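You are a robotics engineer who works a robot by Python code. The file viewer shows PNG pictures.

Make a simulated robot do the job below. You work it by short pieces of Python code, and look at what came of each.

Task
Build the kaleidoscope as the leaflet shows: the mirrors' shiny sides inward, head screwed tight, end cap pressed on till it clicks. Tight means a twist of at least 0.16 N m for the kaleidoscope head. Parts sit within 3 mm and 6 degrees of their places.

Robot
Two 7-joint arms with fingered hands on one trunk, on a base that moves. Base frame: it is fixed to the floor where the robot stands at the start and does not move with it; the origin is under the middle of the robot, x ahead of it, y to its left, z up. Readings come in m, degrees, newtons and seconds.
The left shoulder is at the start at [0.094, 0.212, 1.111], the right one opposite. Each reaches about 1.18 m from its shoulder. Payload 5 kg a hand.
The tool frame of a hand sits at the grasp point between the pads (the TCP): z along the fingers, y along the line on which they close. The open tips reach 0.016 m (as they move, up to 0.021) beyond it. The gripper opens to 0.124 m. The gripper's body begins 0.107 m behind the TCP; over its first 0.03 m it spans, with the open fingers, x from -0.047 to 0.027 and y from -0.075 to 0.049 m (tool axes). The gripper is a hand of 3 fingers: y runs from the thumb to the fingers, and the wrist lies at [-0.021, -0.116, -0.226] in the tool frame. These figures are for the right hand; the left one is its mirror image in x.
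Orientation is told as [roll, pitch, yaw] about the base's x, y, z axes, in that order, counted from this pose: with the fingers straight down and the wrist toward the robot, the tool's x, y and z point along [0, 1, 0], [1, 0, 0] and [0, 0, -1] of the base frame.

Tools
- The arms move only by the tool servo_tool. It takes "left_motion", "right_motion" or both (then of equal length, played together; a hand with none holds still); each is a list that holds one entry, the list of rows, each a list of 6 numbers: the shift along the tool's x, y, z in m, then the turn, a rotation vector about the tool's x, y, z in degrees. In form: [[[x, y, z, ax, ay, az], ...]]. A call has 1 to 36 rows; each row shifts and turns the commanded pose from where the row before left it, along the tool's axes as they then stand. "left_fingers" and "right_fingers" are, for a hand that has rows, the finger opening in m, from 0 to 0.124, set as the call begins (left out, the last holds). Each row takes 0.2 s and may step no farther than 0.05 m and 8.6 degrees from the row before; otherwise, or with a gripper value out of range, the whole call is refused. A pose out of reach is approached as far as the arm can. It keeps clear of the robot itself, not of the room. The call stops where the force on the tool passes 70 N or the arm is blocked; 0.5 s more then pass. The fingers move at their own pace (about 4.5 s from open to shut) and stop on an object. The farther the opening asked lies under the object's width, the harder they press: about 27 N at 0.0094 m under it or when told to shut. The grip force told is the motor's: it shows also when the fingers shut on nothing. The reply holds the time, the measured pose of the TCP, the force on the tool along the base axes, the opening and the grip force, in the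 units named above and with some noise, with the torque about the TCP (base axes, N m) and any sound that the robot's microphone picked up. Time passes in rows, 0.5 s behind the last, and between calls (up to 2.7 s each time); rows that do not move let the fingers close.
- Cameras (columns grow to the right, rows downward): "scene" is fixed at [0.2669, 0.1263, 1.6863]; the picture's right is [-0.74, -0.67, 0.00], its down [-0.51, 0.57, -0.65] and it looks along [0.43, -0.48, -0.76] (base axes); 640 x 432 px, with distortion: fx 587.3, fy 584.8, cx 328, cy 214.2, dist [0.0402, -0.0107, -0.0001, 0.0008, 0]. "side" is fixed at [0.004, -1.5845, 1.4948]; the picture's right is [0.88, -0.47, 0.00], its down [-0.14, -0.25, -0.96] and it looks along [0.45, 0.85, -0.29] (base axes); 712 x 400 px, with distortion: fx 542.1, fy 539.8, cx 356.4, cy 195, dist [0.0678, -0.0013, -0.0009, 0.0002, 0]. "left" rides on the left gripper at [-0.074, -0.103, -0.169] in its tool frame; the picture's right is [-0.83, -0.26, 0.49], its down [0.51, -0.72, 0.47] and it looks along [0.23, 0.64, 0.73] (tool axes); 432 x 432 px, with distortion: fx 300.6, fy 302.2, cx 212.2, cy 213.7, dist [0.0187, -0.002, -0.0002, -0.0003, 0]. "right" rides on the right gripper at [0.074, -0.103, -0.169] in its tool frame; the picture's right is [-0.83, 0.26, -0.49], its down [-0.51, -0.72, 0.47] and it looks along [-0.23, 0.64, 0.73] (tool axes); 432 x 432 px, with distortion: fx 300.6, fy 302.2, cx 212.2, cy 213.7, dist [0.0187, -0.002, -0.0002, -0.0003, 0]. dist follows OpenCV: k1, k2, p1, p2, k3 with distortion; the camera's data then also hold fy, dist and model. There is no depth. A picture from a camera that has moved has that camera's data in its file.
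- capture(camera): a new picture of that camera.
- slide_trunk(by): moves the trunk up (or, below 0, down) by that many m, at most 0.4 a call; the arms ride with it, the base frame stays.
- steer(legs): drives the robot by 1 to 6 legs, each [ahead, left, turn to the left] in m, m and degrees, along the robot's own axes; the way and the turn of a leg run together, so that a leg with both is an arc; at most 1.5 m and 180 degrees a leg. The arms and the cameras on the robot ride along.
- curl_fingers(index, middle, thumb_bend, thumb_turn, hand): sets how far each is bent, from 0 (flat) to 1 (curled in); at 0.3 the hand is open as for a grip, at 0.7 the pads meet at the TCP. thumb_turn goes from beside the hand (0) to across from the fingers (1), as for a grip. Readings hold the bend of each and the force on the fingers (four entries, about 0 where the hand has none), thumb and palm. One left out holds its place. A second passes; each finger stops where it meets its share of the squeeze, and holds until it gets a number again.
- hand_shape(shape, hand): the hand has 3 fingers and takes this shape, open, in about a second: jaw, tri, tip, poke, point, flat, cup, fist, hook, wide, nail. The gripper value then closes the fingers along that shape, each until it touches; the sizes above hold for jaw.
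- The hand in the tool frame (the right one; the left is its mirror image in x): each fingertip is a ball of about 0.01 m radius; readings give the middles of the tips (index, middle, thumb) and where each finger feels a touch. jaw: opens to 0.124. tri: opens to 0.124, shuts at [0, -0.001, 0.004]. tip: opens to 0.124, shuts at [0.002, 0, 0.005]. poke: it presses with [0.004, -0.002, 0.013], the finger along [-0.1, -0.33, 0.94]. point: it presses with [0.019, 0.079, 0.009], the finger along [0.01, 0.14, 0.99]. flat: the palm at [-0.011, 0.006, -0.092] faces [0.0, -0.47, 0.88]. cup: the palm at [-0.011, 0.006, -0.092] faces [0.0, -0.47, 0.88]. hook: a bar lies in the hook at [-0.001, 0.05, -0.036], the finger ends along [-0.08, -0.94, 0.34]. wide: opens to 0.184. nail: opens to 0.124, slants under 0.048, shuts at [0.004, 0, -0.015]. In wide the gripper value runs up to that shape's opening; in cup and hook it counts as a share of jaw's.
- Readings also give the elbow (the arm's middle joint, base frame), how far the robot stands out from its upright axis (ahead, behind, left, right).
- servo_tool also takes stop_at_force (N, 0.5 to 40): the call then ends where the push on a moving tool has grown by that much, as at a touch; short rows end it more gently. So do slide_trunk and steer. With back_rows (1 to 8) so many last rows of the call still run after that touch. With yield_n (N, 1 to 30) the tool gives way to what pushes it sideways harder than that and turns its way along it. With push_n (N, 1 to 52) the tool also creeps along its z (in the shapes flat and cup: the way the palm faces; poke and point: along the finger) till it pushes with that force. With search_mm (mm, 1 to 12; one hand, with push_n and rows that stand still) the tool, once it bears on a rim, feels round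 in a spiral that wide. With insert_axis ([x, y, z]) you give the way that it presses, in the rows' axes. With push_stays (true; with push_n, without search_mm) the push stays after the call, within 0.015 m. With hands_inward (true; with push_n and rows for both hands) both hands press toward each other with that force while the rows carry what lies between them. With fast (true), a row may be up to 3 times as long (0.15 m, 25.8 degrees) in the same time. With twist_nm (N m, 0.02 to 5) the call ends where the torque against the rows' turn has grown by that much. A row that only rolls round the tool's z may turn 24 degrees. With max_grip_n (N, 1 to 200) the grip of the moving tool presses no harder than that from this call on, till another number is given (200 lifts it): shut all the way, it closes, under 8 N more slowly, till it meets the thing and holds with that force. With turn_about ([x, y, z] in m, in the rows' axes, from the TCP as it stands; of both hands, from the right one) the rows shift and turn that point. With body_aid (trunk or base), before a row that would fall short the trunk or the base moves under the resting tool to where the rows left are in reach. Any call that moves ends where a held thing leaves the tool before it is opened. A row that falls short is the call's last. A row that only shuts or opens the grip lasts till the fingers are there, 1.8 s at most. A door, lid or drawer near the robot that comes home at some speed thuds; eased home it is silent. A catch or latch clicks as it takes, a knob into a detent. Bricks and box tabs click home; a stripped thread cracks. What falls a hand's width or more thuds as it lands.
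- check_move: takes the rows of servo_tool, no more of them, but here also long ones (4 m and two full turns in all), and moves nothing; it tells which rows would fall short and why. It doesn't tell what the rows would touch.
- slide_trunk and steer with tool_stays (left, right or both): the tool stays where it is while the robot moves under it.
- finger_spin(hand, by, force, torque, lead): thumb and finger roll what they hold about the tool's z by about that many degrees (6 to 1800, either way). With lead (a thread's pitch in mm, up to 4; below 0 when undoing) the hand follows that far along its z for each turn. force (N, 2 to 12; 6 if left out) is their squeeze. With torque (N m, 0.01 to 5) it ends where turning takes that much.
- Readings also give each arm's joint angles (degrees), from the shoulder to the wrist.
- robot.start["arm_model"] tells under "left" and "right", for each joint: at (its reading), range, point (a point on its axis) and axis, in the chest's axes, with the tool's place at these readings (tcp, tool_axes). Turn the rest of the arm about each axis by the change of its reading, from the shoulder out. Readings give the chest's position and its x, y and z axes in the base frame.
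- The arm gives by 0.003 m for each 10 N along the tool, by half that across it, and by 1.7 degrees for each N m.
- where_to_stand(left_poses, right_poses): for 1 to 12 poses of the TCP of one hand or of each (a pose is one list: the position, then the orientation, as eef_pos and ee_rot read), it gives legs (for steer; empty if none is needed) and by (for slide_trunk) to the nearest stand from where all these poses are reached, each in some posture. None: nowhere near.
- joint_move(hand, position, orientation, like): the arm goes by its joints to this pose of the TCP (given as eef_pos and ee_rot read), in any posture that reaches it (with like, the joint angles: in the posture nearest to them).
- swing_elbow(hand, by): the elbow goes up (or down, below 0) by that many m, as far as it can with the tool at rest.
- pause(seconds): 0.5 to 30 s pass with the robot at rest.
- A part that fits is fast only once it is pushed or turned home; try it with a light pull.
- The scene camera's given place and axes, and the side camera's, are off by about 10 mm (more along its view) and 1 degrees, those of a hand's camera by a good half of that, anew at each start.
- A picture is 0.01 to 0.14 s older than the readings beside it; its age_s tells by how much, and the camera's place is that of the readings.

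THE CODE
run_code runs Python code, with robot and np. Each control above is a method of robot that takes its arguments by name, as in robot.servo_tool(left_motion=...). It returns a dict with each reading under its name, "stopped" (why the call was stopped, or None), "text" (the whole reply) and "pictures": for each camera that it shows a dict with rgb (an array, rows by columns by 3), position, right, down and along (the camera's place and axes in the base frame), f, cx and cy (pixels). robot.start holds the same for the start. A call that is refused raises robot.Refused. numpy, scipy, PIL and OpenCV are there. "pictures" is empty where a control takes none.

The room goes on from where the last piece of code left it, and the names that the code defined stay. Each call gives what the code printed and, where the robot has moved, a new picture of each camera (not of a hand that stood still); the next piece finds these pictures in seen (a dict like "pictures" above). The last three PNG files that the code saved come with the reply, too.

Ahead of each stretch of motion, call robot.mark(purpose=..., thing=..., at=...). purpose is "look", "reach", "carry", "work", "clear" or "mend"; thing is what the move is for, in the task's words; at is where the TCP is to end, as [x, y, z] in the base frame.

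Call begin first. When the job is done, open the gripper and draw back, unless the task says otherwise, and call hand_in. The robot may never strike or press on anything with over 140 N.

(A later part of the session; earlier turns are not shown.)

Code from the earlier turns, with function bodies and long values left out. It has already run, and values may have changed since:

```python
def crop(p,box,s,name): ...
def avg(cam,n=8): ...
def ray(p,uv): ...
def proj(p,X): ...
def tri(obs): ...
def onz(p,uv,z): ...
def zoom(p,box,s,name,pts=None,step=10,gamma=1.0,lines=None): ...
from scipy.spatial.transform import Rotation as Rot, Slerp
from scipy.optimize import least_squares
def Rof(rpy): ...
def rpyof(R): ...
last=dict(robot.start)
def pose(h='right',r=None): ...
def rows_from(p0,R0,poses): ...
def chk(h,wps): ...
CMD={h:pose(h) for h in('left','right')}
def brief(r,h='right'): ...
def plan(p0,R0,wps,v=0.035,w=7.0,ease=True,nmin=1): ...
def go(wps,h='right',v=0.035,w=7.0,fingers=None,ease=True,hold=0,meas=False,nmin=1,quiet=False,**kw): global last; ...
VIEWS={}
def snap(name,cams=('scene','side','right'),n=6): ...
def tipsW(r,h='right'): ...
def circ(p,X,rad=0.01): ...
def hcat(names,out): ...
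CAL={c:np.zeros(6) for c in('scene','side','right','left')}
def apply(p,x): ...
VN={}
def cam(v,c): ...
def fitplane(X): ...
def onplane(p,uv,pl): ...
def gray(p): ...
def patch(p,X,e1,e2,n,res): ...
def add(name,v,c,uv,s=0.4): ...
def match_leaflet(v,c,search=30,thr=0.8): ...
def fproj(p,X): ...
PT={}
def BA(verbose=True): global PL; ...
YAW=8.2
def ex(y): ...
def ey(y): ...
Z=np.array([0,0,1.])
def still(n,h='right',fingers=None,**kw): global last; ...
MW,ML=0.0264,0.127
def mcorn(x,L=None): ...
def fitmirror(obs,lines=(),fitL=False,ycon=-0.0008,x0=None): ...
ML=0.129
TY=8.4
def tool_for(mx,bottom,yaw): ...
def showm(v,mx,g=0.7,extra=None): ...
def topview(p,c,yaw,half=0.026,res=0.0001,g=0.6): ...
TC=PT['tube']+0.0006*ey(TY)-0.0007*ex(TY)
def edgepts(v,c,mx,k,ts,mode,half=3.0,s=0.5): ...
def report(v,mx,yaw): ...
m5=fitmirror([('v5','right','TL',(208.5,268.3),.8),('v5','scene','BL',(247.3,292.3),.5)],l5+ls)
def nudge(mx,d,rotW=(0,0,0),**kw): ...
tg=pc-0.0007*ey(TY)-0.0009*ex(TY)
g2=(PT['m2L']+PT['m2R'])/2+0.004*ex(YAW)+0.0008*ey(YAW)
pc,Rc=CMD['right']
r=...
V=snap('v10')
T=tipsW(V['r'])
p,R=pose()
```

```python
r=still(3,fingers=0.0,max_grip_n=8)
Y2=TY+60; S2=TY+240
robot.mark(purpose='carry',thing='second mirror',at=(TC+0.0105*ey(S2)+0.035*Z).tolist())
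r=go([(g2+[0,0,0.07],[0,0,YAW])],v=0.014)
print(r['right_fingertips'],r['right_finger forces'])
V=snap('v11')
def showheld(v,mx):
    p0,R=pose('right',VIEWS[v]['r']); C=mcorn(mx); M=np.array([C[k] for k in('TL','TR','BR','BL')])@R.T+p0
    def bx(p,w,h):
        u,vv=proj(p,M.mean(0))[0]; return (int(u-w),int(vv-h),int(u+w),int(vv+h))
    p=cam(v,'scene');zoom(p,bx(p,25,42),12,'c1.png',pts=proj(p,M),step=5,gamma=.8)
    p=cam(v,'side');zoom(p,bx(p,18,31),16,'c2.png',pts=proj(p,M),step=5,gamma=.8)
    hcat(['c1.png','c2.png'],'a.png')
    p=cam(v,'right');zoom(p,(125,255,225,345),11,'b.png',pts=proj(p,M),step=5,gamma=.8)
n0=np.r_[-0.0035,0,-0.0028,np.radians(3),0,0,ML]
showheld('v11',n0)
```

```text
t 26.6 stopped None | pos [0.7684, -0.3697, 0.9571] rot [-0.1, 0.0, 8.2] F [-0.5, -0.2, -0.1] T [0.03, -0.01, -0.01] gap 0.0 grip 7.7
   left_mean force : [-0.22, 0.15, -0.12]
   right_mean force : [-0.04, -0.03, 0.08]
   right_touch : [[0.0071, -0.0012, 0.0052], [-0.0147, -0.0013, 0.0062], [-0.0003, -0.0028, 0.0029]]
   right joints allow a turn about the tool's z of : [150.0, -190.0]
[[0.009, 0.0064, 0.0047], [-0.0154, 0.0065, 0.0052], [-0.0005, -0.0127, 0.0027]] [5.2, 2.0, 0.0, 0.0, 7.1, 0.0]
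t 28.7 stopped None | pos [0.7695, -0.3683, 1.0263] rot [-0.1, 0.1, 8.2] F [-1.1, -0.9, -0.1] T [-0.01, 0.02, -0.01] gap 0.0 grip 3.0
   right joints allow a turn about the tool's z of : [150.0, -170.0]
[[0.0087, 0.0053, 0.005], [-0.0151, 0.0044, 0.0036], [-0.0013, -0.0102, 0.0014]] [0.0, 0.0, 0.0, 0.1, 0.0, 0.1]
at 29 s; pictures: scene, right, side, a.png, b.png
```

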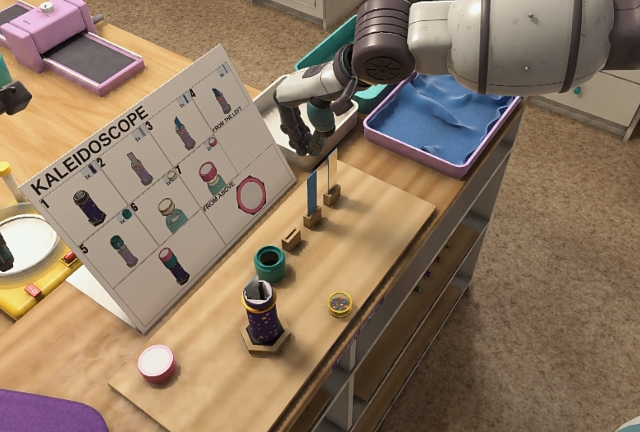

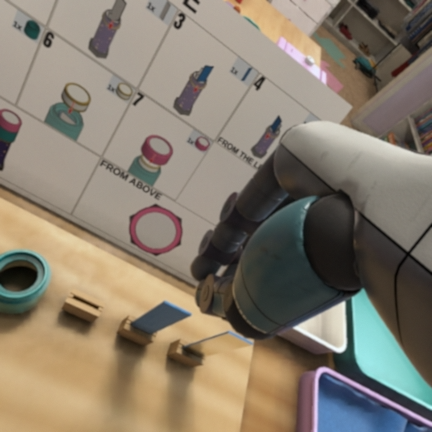

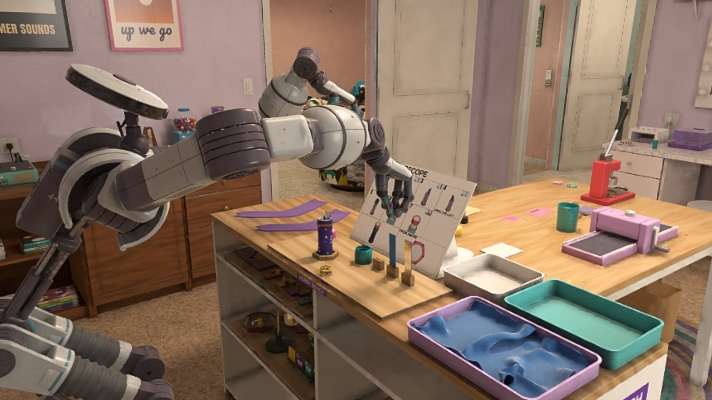

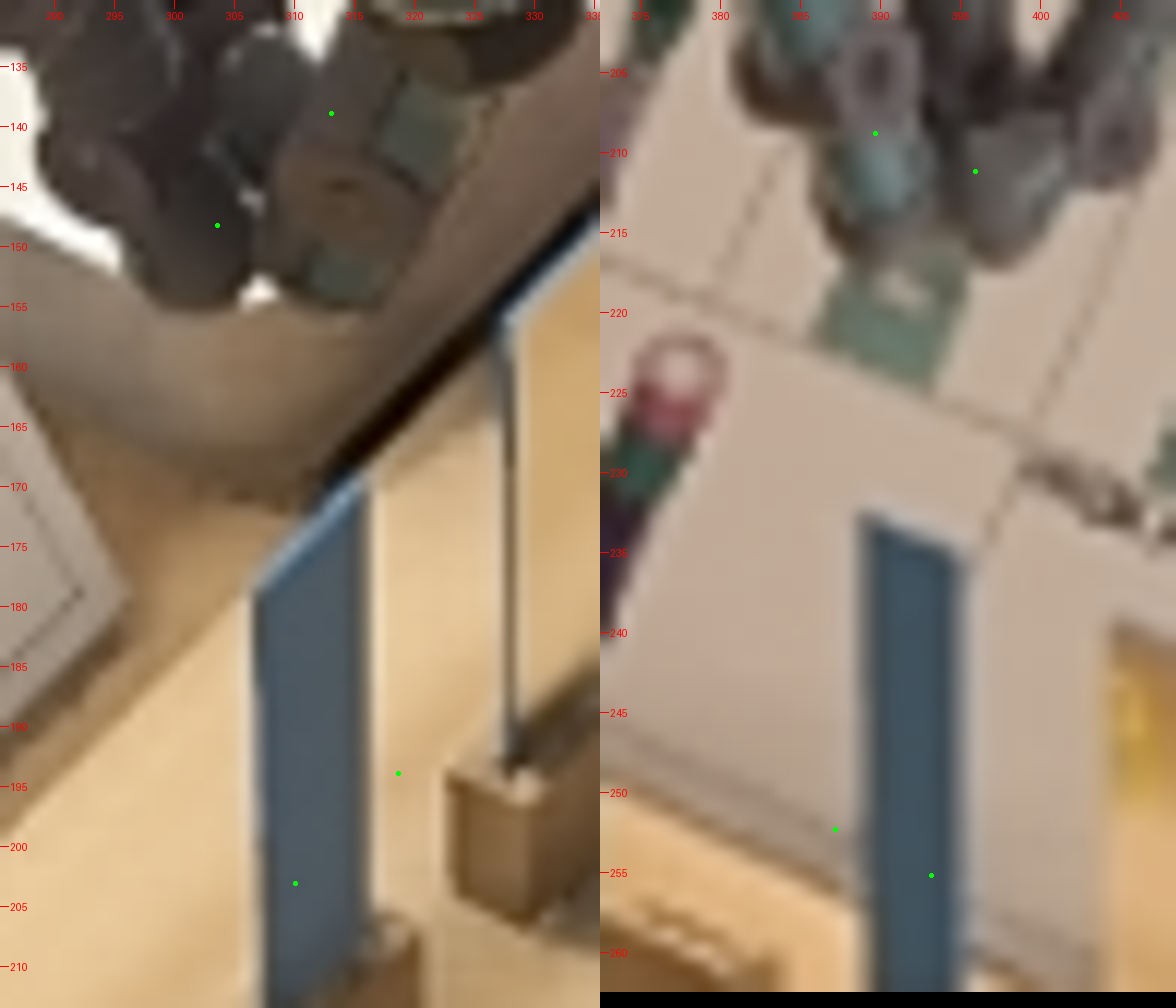

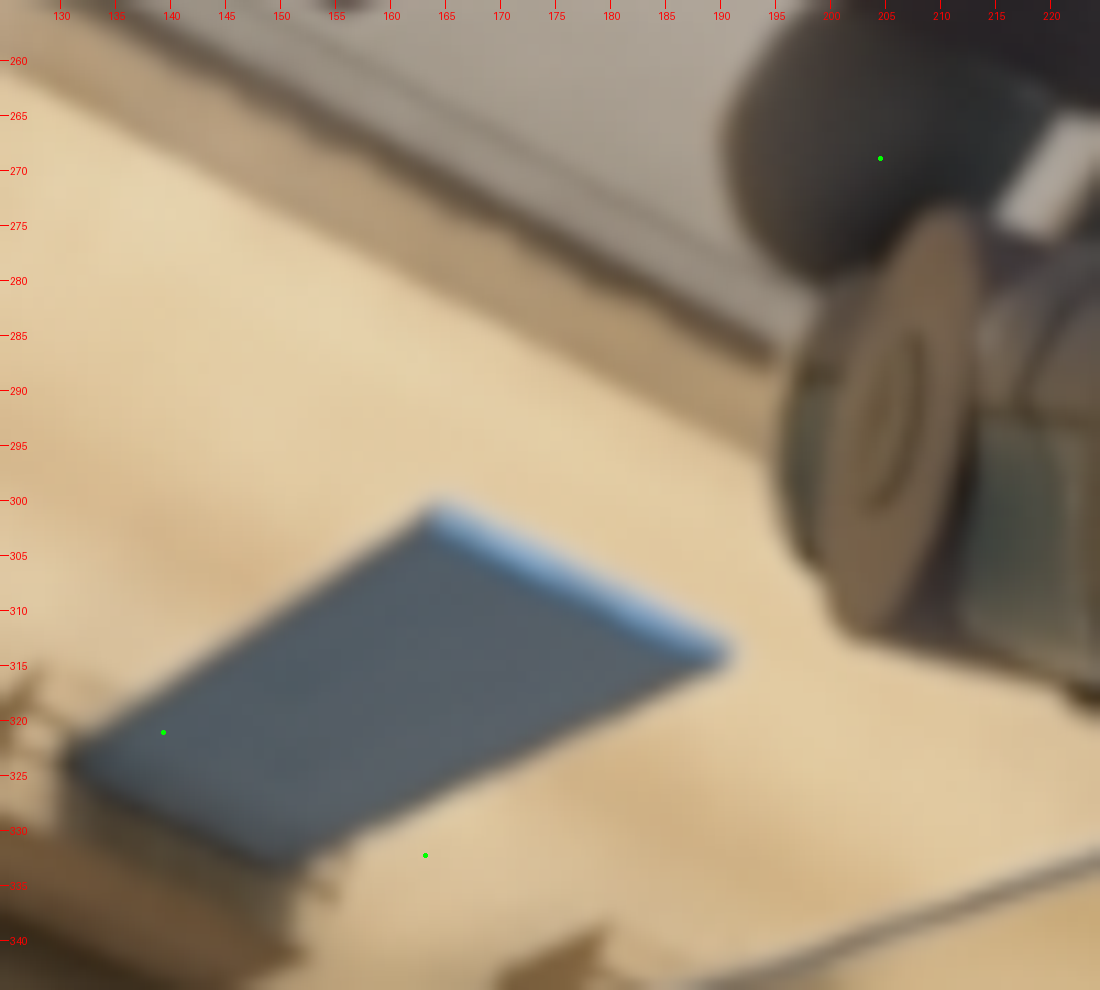

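```python
p=cam('v11','right')
a=onz(p,(164,300.3),0.9598);b=onz(p,(191.3,314),0.9598); print(a,b,(a+b)/2,(PT['m2L']+PT['m2R'])/2)
g2=(PT['m2L']+PT['m2R'])/2+0.0038*ex(YAW)+0.0010*ey(YAW); g2[2]=0.9525
robot.mark(purpose='mend',thing='second mirror',at=g2.tolist())
r=go([(g2,[0,0,YAW])],v=0.012,fingers=0.024)
print(r['right_fingertips'],r['right_finger forces'])
r=still(4,fingers=0.0,max_grip_n=8)
V=snap('v12',n=3)
p=cam('v12','right');zoom(p,(120,220,280,360),7,'b.png',gamma=0.7,pts=proj(p,[PT['m2L'],PT['m2R']]))
```

```text
[ 0.7655 -0.359   0.9598] [ 0.7692 -0.3855  0.9598] [ 0.7673 -0.3723  0.9598] [ 0.7691 -0.3728  0.9597]
t 31.0 stopped None | pos [0.7698, -0.368, 0.951] rot [-0.1, 0.1, 8.2] F [0.0, 0.1, 0.4] T [-0.02, -0.01, 0.02] gap 0.0246 grip 0.0
   right joints allow a turn about the tool's z of : [150.0, -190.0]
[[0.0086, 0.0204, 0.0051], [-0.0155, 0.0211, 0.0046], [-0.0005, -0.0229, 0.0028]] [0.0, 0.0, 0.0, 0.0, 0.0, 0.1]
t 33.1 stopped None | pos [0.7703, -0.3683, 0.9513] rot [-0.1, 0.0, 8.2] F [0.9, -1.1, 0.8] T [0.02, -0.07, -0.01] gap 0.0001 grip 7.4
   left_mean force : [0.06, 0.04, -0.11]
   right_mean force : [0.14, 0.03, 0.1]
   right_touch : [[0.0089, -0.0023, 0.0061], [-0.0161, -0.002, 0.0052], [0.0, -0.0046, 0.0032]]
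   right joints allow a turn about the tool's z of : [150.0, -190.0]
[[0.0091, 0.0043, 0.005], [-0.016, 0.0063, 0.0055], [0.0002, -0.0114, 0.0031]] [5.8, 1.9, 0.0, 0.1, 7.1, 0.0]
at 33 s; pictures: scene, right, side, b.png
```

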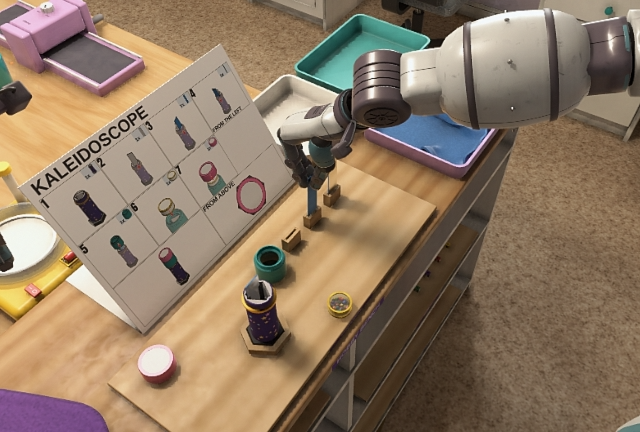

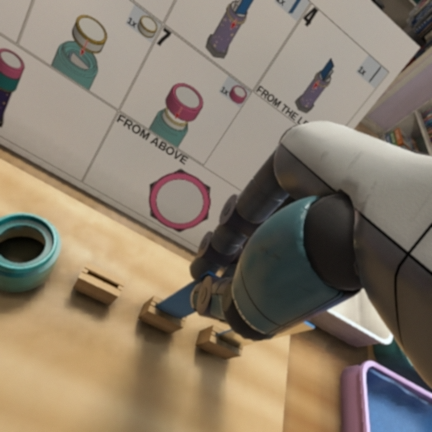

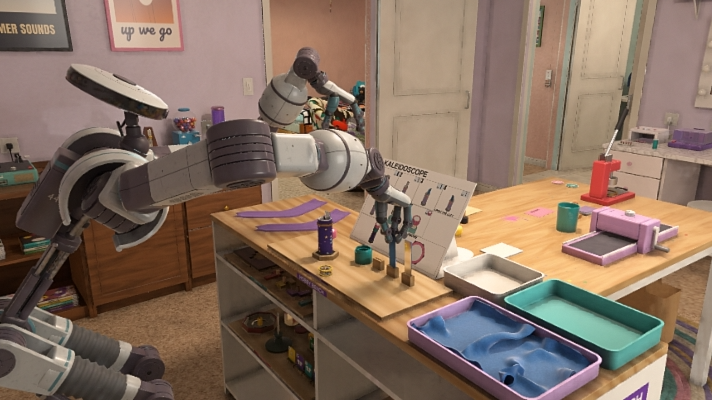

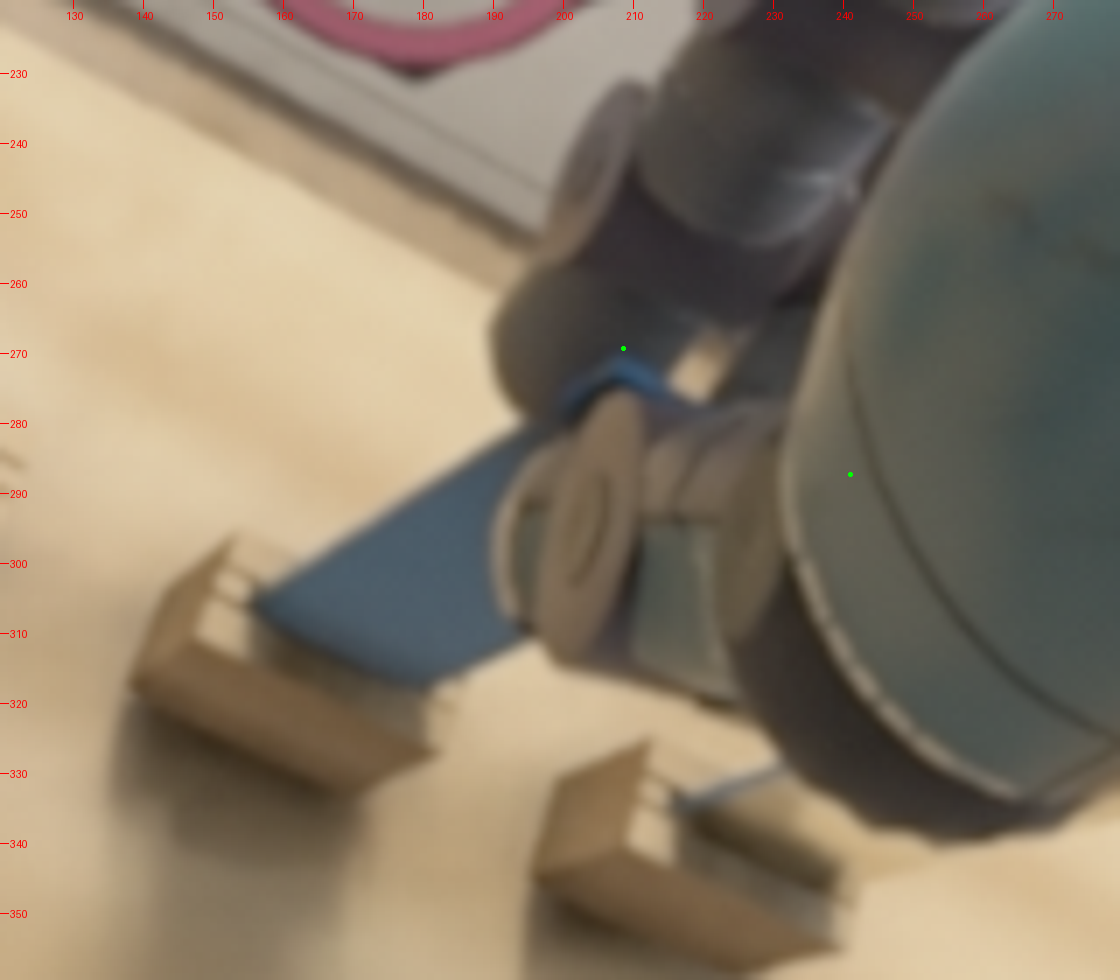

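```python
robot.mark(purpose='carry',thing='second mirror',at=(TC+0.0105*ey(S2)+0.035*Z).tolist())
r=go([(g2+0.001*ey(YAW)+[0,0,0.008],[0,0,YAW]),(g2+0.002*ey(YAW)+[0,0,0.042],[0,0,YAW])],v=0.005,ease=False,stop_at_force=3)
print(r['right_fingertips'],r['right_finger forces'])
V=snap('v13')
n0=np.r_[-0.0045,-0.002,-0.0085,np.radians(3),0,0,ML]
showheld('v13',n0)
```

```text
t 35.3 stopped None | pos [0.7713, -0.3678, 0.9923] rot [-0.1, 0.0, 8.2] F [0.9, -0.5, -0.1] T [0.0, 0.02, -0.03] gap 0.0001 grip 8.3
   right_touch : [[0.0085, -0.0018, 0.0052], [-0.0156, -0.0016, 0.0037], [-0.0002, -0.004, 0.0038]]
   right joints allow a turn about the tool's z of : [150.0, -180.0]
[[0.0091, 0.0043, 0.005], [-0.016, 0.0063, 0.0055], [0.0002, -0.0114, 0.0031]] [4.9, 2.4, 0.0, 0.1, 7.1, 0.1]
at 35 s; pictures: scene, right, side, a.png, b.png
```

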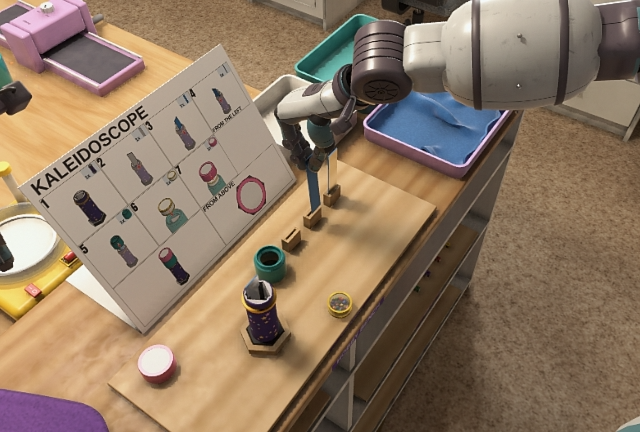

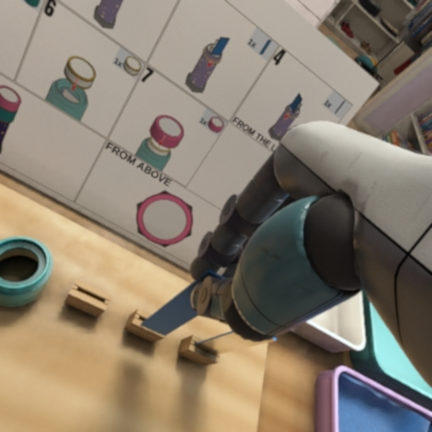

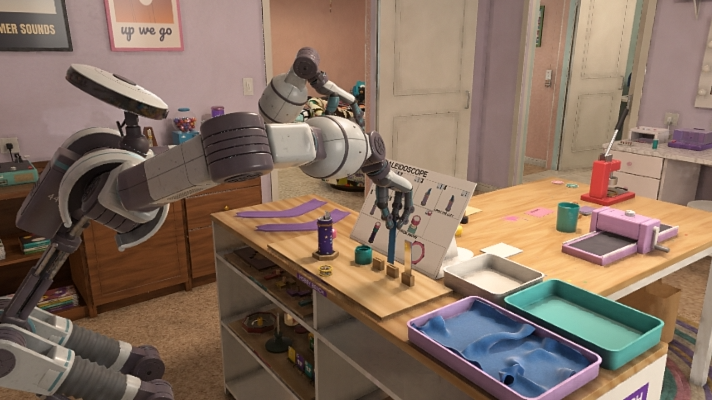

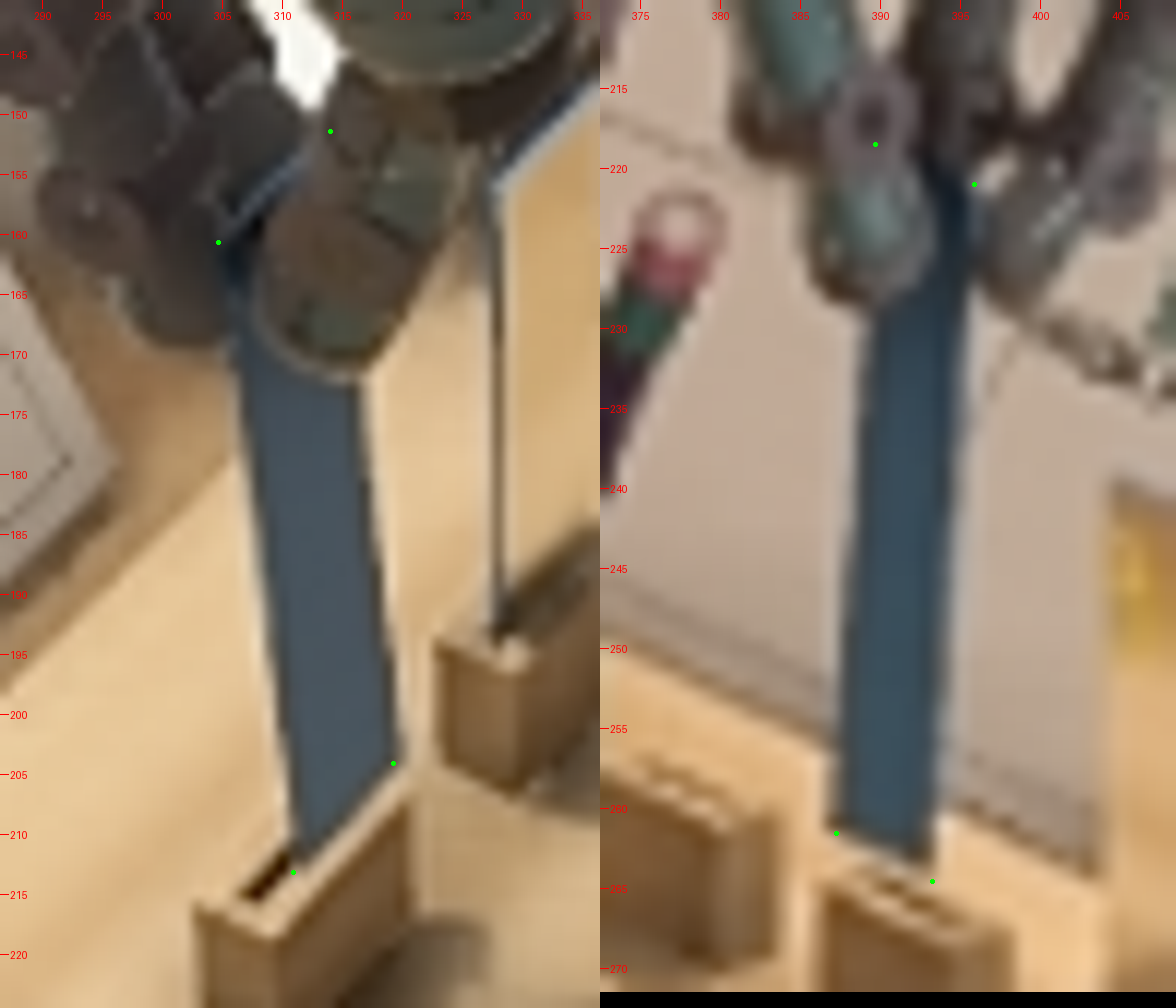

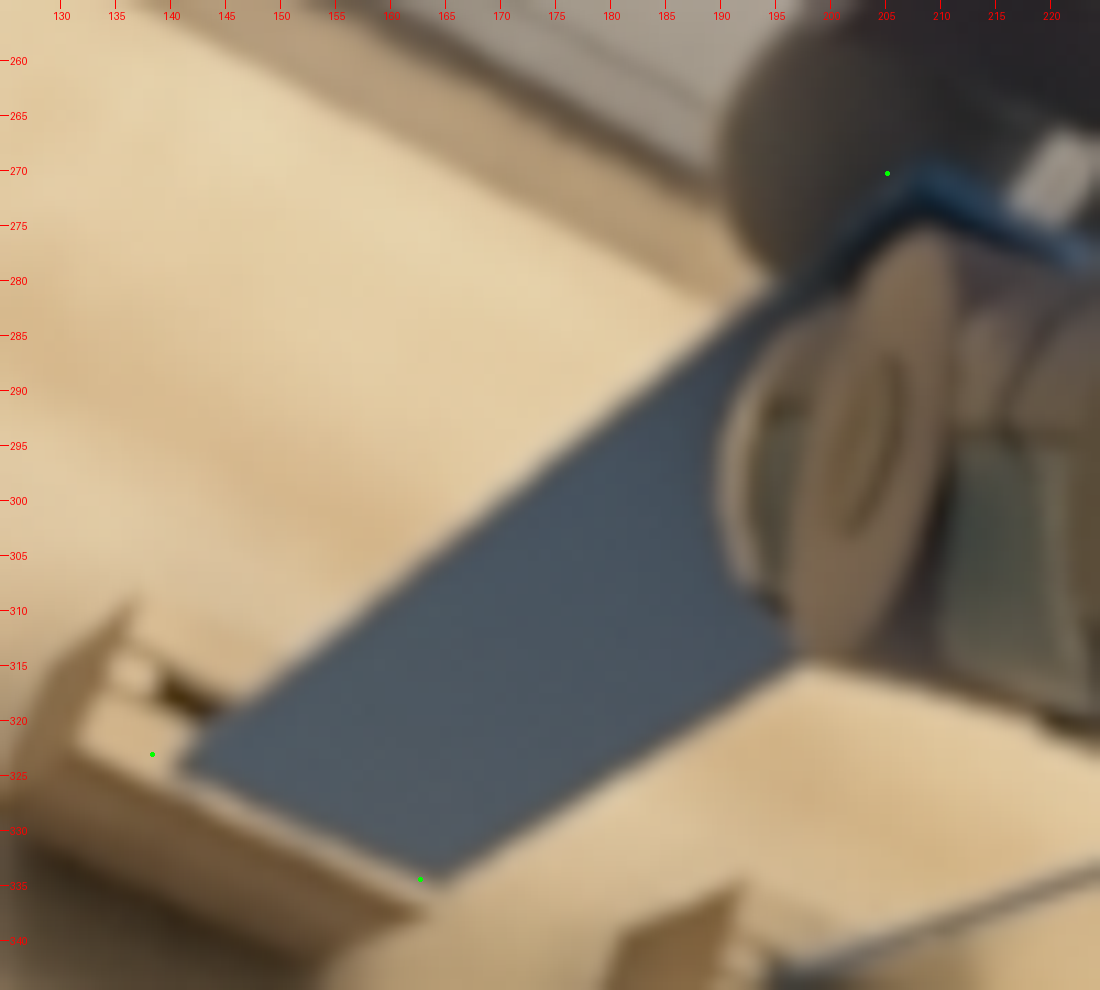

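```python
print(match_leaflet('v13','right',search=8),match_leaflet('v8','right',search=8)); 
ribs0=np.mean([PT[k] for k in('ribA','ribB','ribC','tube')],0); BA(False); d=np.mean([PT[k] for k in('ribA','ribB','ribC','tube')],0)-ribs0; print(d); TC=TC+d
def fitsil(obs,lines,ycon,free=False,x0=None,th=0.002,prior=None):
    def corners(x):
        Rm=Rot.from_rotvec(x[3:6]).as_matrix(); L,W=x[6],x[7]
        loc={'TL':[W/2,0,0],'TR':[-W/2,0,0],'BL':[W/2,0,L],'BR':[-W/2,0,L],'C':[0,0,L/2]}
        return {k:x[:3]+Rm@np.array(v) for k,v in loc.items()},Rm
    def res(x):
        C,Rm=corners(x); out=[]
        for v,c,k,uv,s in obs:
            p,R=pose('right',VIEWS[v]['r']); out+=list((fproj(cam(v,c),p+R@C[k])-uv)/s)
        for ln in lines:
            v,c,k,uv,s=ln[:5]; ridge=len(ln)>5
            p,R=pose('right',VIEWS[v]['r']); P_=cam(v,c); ds=[]; cc=fproj(P_,p+R@C['C'])
            for sg in(-1,1):
                a,b=[fproj(P_,p+R@(C[j]+sg*th/2*Rm[:,1])) for j in k]; d=(b-a)/np.linalg.norm(b-a); n=np.array([-d[1],d[0]])
                if (cc-a)@n>0:n=-n
                ds.append((np.array(uv)-a)@n)
            out.append((np.mean(ds) if ridge else min(ds))/s)
        out.append(((x[:3]+Rm@[0.004,0,0.011])[1]-ycon)/0.0007); out.append((x[6]-ML)/(0.01 if free else .0005)); out.append((x[7]-MW)/(0.01 if free else .0005))
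        if prior is not None: out+=list((x[:6]-prior[:6])/np.r_[.001,.001,.0007,np.radians([1.5,2,2])])
        return np.array(out)
    s=least_squares(res,np.r_[(x0[:6] if x0 is not None else [-0.0045,0,-0.007,0,0,0]),ML,MW],x_scale=[.001]*3+[.01]*3+[.001]*2,loss='soft_l1')
    sd=np.sqrt(np.diag(np.linalg.inv(s.jac.T@s.jac))); C,_=corners(s.x)
    print('top',s.x[:3],'rot deg',np.degrees(s.x[3:6]),'+-',np.degrees(sd[3:6]),'L,W',s.x[6:],'bottom',(C['BL']+C['BR'])/2); print(s.fun.round(1))
    return s.x
n0[0]=-0.0062
def alledges(v,m,rg):
    L=[]
    for c,k,a,b in rg: L+=edgepts(v,c,m,k,np.linspace(a,b,5),'edge',2.5 if c!='side' else 1.5,s=.4)
    return L
LL,RR,BB=('TL','BL'),('TR','BR'),('BL','BR')
l13=alledges('v13',n0,[('right',LL,.25,.8),('right',RR,.55,.92),('right',BB,.2,.8),('scene',LL,.4,.9),('scene',RR,.45,.9),('scene',BB,.2,.8),('side',LL,.3,.8),('side',RR,.3,.85),('side',BB,.3,.7)])
m13=fitsil([('v13','right','TL',(207.7,270),.7)],l13,-0.0029,free=True,x0=n0)
```

```text
17 12
[ 0.0002  0.0002 -0.0003]
v13 right ('TL', 'BL') [0.8 0.8 0.6 0.4 0.4]
v13 right ('TR', 'BR') [ 0.1 -0.  -0.  -0.1 -0.1]
v13 right ('BL', 'BR') [0.9 0.9 0.8 0.7 0.7]
v13 scene ('TL', 'BL') [0.5 0.4 0.6 0.5 0.4]
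v13 scene ('TR', 'BR') [ 0.1  0.1 -0.1 -0.  -0.1]
v13 scene ('BL', 'BR') [0.5 0.6 2.5 0.5 0.4]
v13 side ('TL', 'BL') [0.5 0.5 0.4 0.7 0.5]
v13 side ('TR', 'BR') [0.2 0.2 0.2 0.1 0.4]
v13 side ('BL', 'BR') [-0.2 -0.3 -0.4 -0.4 -0.4]
top [-0.0049 -0.0023 -0.0096] rot deg [ 3.0369 -0.3423 -0.3328] +- [0.3263 0.3358 1.0675] L,W [0.1285 0.0254] bottom [-0.0057 -0.0091  0.1187]
[ 0.4  0.6 -0.6 -0.1 -0.2 -0.3  0.   0.2  0.3  0.1  0.2  0.1 -0.2 -0.1 -0.3 -0.4 -0.3  0.2  0.1  0.7  0.6  0.4 -0.4 -0.5 -0.1 -0.5 -0.3  0.6  0.9
  5.7  0.7  0.5 -0.   0.  -0.2  0.6  0.2 -0.1 -0.1 -0.2  0.  -0.8  0.  -0.2 -0.4 -0.4 -0.4 -0.  -0.1 -0.1]
at 35 s; pictures: none, as the robot has not moved
```

```python
MW=0.026; m13[5]=np.radians(-0.7)
pt,Rt=tool_for(m13,TC+0.0108*ey(S2)+0.021*Z,Y2); print(pt,rpyof(Rt))
pc,Rc=CMD['right']
sl=Slerp([0,1],Rot.from_matrix([Rc,Rt]))
w1=pc*0.93+pt*0.07; w1[2]=pc[2]+0.04
w2=pc*0.45+pt*0.55; w2[2]=pt[2]+0.004
w3=pc*0.12+pt*0.88; w3[2]=pt[2]+0.008
r=go([(w1,sl(.1).as_matrix()),(w2,sl(.6).as_matrix()),(w3,sl(.93).as_matrix()),(pt,Rt)],v=0.02,w=5,hold=1)
print(r['right_fingertips'],r['right_finger forces'])
V=snap('v14'); report('v14',m13,S2); showm('v14',m13,g=0.8)
```

```text
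[ 0.6559 -0.1566  1.0965] [ 0.3612 -3.0348 67.6903]
t 39.0 stopped None | pos [0.655, -0.156, 1.0968] rot [0.6, -2.9, 67.5] F [-0.1, -0.6, -0.3] T [0.0, -0.03, 0.01] gap 0.0001 grip 7.7
   right_touch : [[0.0088, -0.0012, 0.0048], [-0.0154, -0.0019, 0.0039], [-0.0001, -0.0032, 0.0039]]
   right joints allow a turn about the tool's z of : [160.0, -120.0]
[[0.0091, 0.0043, 0.005], [-0.016, 0.0063, 0.0055], [0.0002, -0.0114, 0.0031]] [4.8, 2.4, 0.0, 0.0, 7.2, 0.0]
TL rad 10.6 lat -14.0 z 150.3 | TR rad 10.7 lat 12.0 z 150.2 | BL rad 10.9 lat -14.6 z 21.3 | BR rad 11.0 lat 11.4 z 21.2 |
at 39 s; pictures: scene, right, side, a.png, b.png
```

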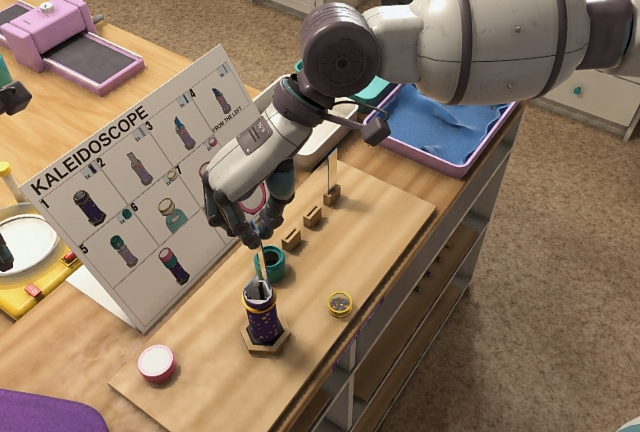

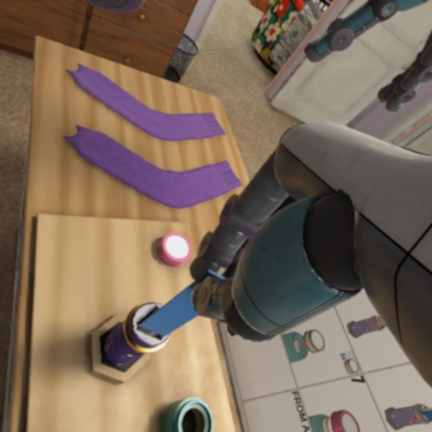

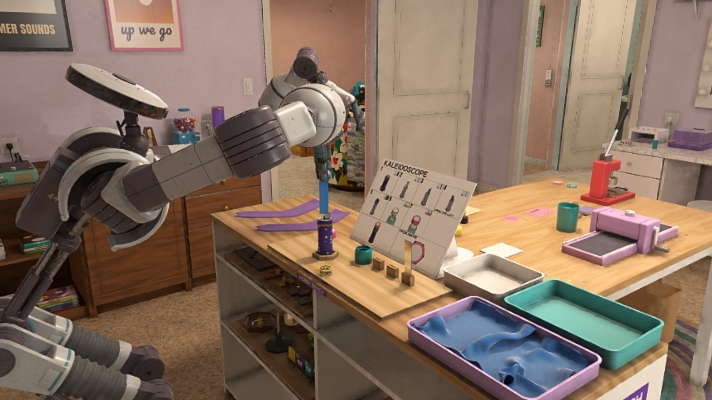

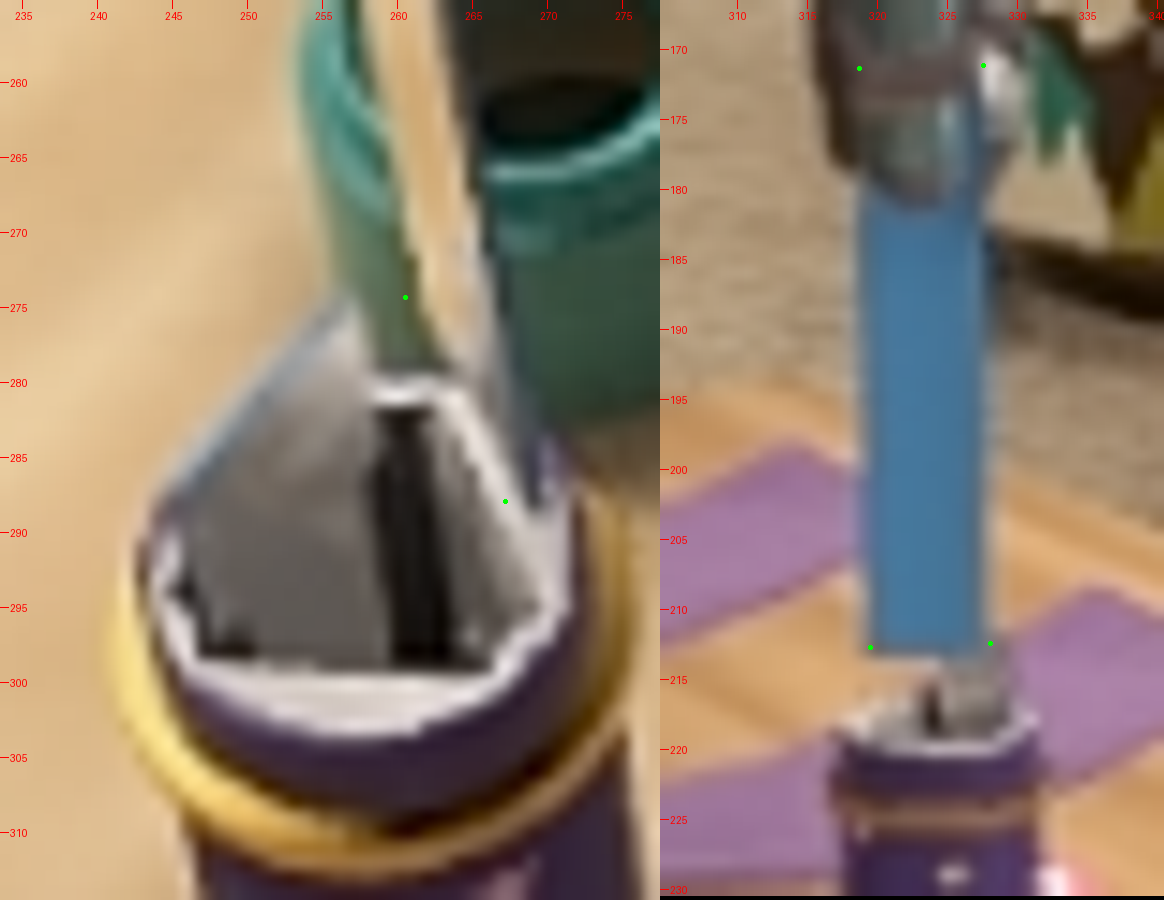

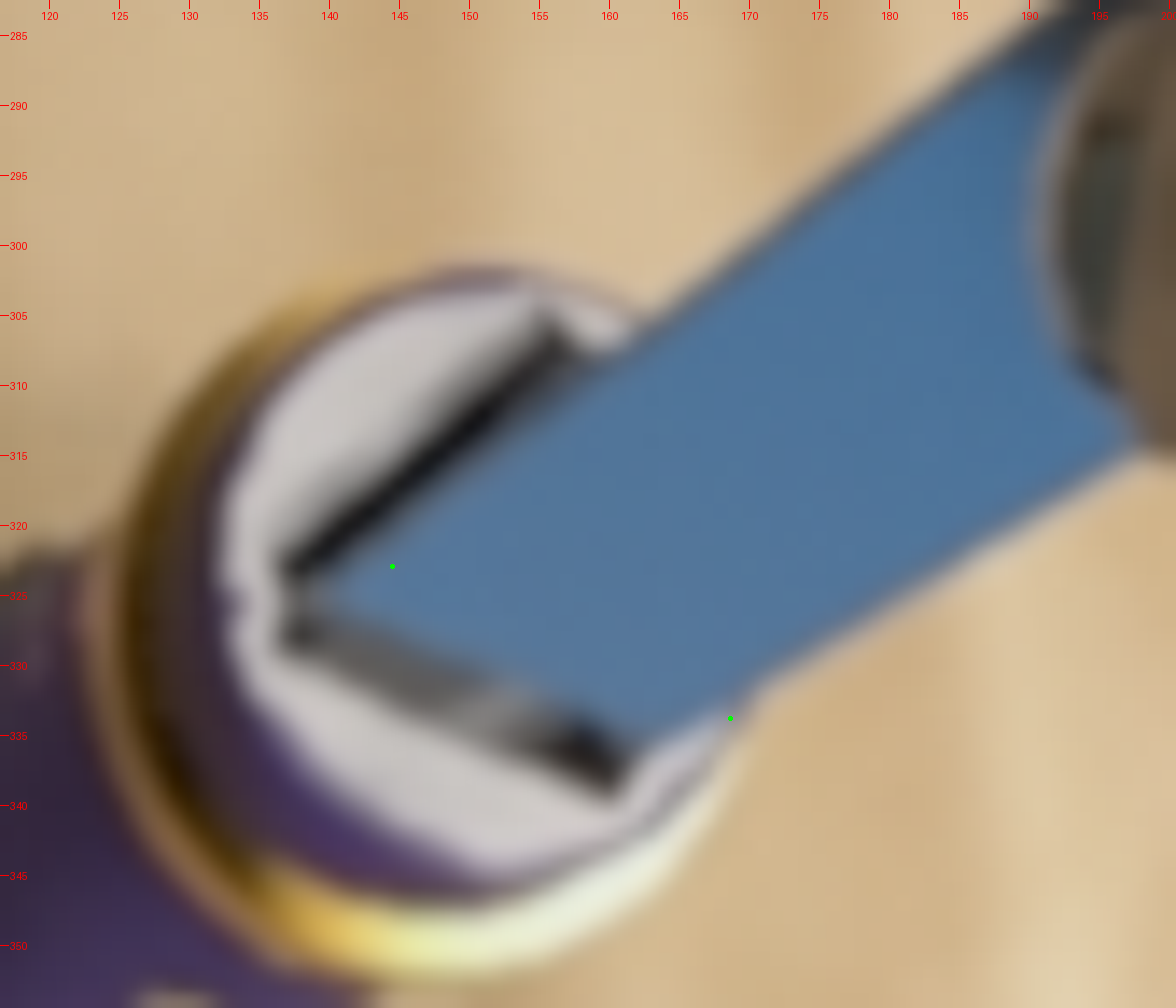

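```python
for v in VIEWS:
    if 'right' not in VIEWS[v]: continue
    p,R=pose('right',VIEWS[v]['r']); c=VIEWS[v]['right']
    print(v,R.T@(c['position']-p),R.T@c['along'],R.T@c['right'], (VN.get((v,'right'),np.zeros(6))*np.r_[[1000]*3,[57.3]*3]).round(2))
c=last['pictures']['right']; p,R=pose(); print(R.T@(c['position']-p),R.T@c['along'],R.T@c['right'])
c=seen['right']; print(R.T@(c['position']-p),R.T@c['along'],R.T@c['right'])
rr=robot.capture(camera='right'); print(rr.keys(), rr['text']); c=rr['pictures']['right']; print(R.T@(c['position']-p),R.T@c['along'],R.T@c['right'])
print(last['text'])
```

```text
v0 [ 0.0721 -0.1042 -0.168 ] [-0.2307  0.6415  0.7317] [-0.8306  0.2619 -0.4915] [-0.02  0.05 -0.05 -0.   -0.01  0.01]
v1 [ 0.0737 -0.1044 -0.1699] [-0.2314  0.6418  0.7312] [-0.8301  0.2617 -0.4923] [ 0.22 -0.13  0.32 -0.01  0.08  0.01]
v2 [ 0.0728 -0.1037 -0.1694] [-0.2312  0.6428  0.7303] [-0.8302  0.2611 -0.4926] [ 0.01  0.11  0.12 -0.03 -0.03 -0.04]
v3 [ 0.0728 -0.1036 -0.1694] [-0.2312  0.6425  0.7307] [-0.8303  0.261  -0.4923] [0. 0. 0. 0. 0. 0.]
v4 [ 0.0724 -0.1035 -0.1692] [-0.2318  0.6416  0.7312] [-0.8301  0.2615 -0.4926] [ 0.28 -0.19 -0.15  0.06  0.05  0.03]
v5 [ 0.0714 -0.1024 -0.1685] [-0.2315  0.6401  0.7326] [-0.8301  0.2628 -0.4918] [-0.29 -0.17 -0.19  0.05 -0.05  0.05]
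v6 [ 0.0725 -0.1041 -0.1699] [-0.2316  0.6407  0.7319] [-0.8305  0.2617 -0.492 ] [0. 0. 0. 0. 0. 0.]
v7 [ 0.0725 -0.1035 -0.1697] [-0.2311  0.6413  0.7317] [-0.8311  0.2609 -0.4912] [0. 0. 0. 0. 0. 0.]
v8 [ 0.0726 -0.1029 -0.1685] [-0.2317  0.6418  0.731 ] [-0.8308  0.2604 -0.4918] [ 0.13  0.22 -0.02 -0.05  0.04 -0.01]
v9 [ 0.0726 -0.1033 -0.1684] [-0.2317  0.6433  0.7298] [-0.8306  0.2597 -0.4925] [0. 0. 0. 0. 0. 0.]
v10 [ 0.0724 -0.1023 -0.1684] [-0.234   0.642   0.7301] [-0.8298  0.2595 -0.4941] [0. 0. 0. 0. 0. 0.]
v11 [ 0.0726 -0.1044 -0.1691] [-0.2314  0.6419  0.731 ] [-0.8301  0.2617 -0.4925] [0. 0. 0. 0. 0. 0.]
v12 [ 0.0728 -0.1038 -0.1694] [-0.233   0.6411  0.7312] [-0.8301  0.2606 -0.4931] [0. 0. 0. 0. 0. 0.]
v13 [ 0.0707 -0.1031 -0.1703] [-0.2316  0.6426  0.7304] [-0.8297  0.2618 -0.4933] [-0.31  0.1  -0.02 -0.02 -0.07 -0.02]
v14 [ 0.0734 -0.1043 -0.1668] [-0.2314  0.6417  0.7312] [-0.8302  0.2615 -0.4922] [0. 0. 0. 0. 0. 0.]
Traceback (most recent call last):
  File "code28", line 6, in <module>
    c=last['pictures']['right']; p,R=pose(); print(R.T@(c['position']-p),R.T@c['along'],R.T@c['right'])
      ~~~~~~~~~~~~~~~~^^^^^^^^^
KeyError: 'right'
at 39 s; pictures: none, as the robot has not moved
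```

```python
p,R=pose()
c=seen['right']; print(R.T@(c['position']-p),R.T@c['along'],R.T@c['right'])
for i in range(5):
    rr=robot.capture(camera='right'); c=rr['pictures']['right']; print(R.T@(c['position']-p),R.T@c['along'],R.T@c['right'])
print(rr.keys(), rr['text'])
p,R=pose('left'); c=robot.capture(camera='left')['pictures']['left']; print(R.T@(c['position']-p),R.T@c['along'],R.T@c['right'])
print(last['text']); print(last['pictures'].keys())
print(CAL)
P_=cam('v14','right'); print({k:proj(P_,PT[k])[0].round(1) for k in('A2','B1','C1','tube','cap','head')})
```

```text
[ 0.0734 -0.1043 -0.1668] [-0.2314  0.6417  0.7312] [-0.8302  0.2615 -0.4922]
[ 0.0734 -0.1043 -0.1668] [-0.2314  0.6417  0.7312] [-0.8302  0.2615 -0.4922]
[ 0.0734 -0.1043 -0.1668] [-0.2314  0.6417  0.7312] [-0.8302  0.2615 -0.4922]
[ 0.0734 -0.1043 -0.1668] [-0.2314  0.6417  0.7312] [-0.8302  0.2615 -0.4922]
[ 0.0734 -0.1043 -0.1668] [-0.2314  0.6417  0.7312] [-0.8302  0.2615 -0.4922]
[ 0.0734 -0.1043 -0.1668] [-0.2314  0.6417  0.7312] [-0.8302  0.2615 -0.4922]
dict_keys(['stopped', 'text', 'taken', 'pictures']) taken
[-0.0729 -0.1016 -0.1689] [0.2305 0.6416 0.7316] [-0.8303 -0.2622  0.4916]
t: 39.0
left_eef_pos: [0.8427, 0.0854, 1.1807]
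left_ee_rot: [0.0, 0.0, 0.1]
left_contact_force: [-0.9, 0.0, -0.1]
left_ft_torque: [-0.02, 0.02, 0.04]
left_finger_gap: 0.1234
left_grasp_force: 0.1
left_shape: jaw
left_bend: [0.3, 0.3, 0.3, 0.97]
left_finger forces: [0.1, 0.0, 0.0, 0.1, 0.0, 0.1]
left_fingertips: [[-0.009, 0.07, 0.0034], [0.0151, 0.0713, 0.0048], [-0.0005, -0.0717, 0.0026]]
left_joint angles: [116.4, 18.2, -36.2, 89.2, 40.9, -115.1, 37.9]
left_elbow: [0.553, 0.3434, 1.0735]
right_eef_pos: [0.655, -0.156, 1.0968]
right_ee_rot: [0.6, -2.9, 67.5]
right_contact_force: [-0.1, -0.6, -0.3]
right_ft_torque: [0.0, -0.03, 0.01]
right_finger_gap: 0.0001
right_grasp_force: 7.7
right_shape: jaw
right_bend: [0.7, 0.71, 0.69, 1.0]
right_finger forces: [4.8, 2.4, 0.0, 0.0, 7.2, 0.0]
right_fingertips: [[0.0091, 0.0043, 0.005], [-0.016, 0.0063, 0.0055], [0.0002, -0.0114, 0.0031]]
right_touch: [[0.0088, -0.0012, 0.0048], [-0.0154, -0.0019, 0.0039], [-0.0001, -0.0032, 0.0039]]
right_joint angles: [-10.9, 123.4, 60.3, 111.7, 129.9, -52.7, -23.8]
right_elbow: [0.3136, -0.5943, 1.2997]
right joints allow a turn about the tool's z of: [160.0, -120.0]
trunk travel left (down, up): [-0.301, 0.263]
robot x, y, heading: [-0.0003, -0.0022, -0.0]
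stands out: [0.938, 0.294, 0.432, 0.686]
chest position: [0.0765, -0.0001, 1.1238]
chest axes: [[0.8202, -0.0001, -0.572], [0.0, 1.0, -0.0001], [0.572, 0.0001, 0.8202]]
dict_keys([])
{'scene': array([ 0.0078,  0.0029,  0.0109, -0.0021, -0.0193, -0.0014]), 'side': array([-0.0012, -0.0068,  0.0072,  0.0002,  0.0053,  0.0027]), 'right': array([ 0.0014, -0.0015,  0.0011, -0.0002,  0.0082,  0.0103]), 'left': array([ 0.0073,  0.0035,  0.0092, -0.0006, -0.0002,  0.0089])}
{'A2': array([161.9, 342. ]), 'B1': array([137.4, 331.1]), 'C1': array([156.5, 305.9]), 'tube': array([153.4, 323.4]), 'cap': array([177.6, 247.9]), 'head': array([196.6, 424.7])}
at 39 s; pictures: none, as the robot has not moved
```

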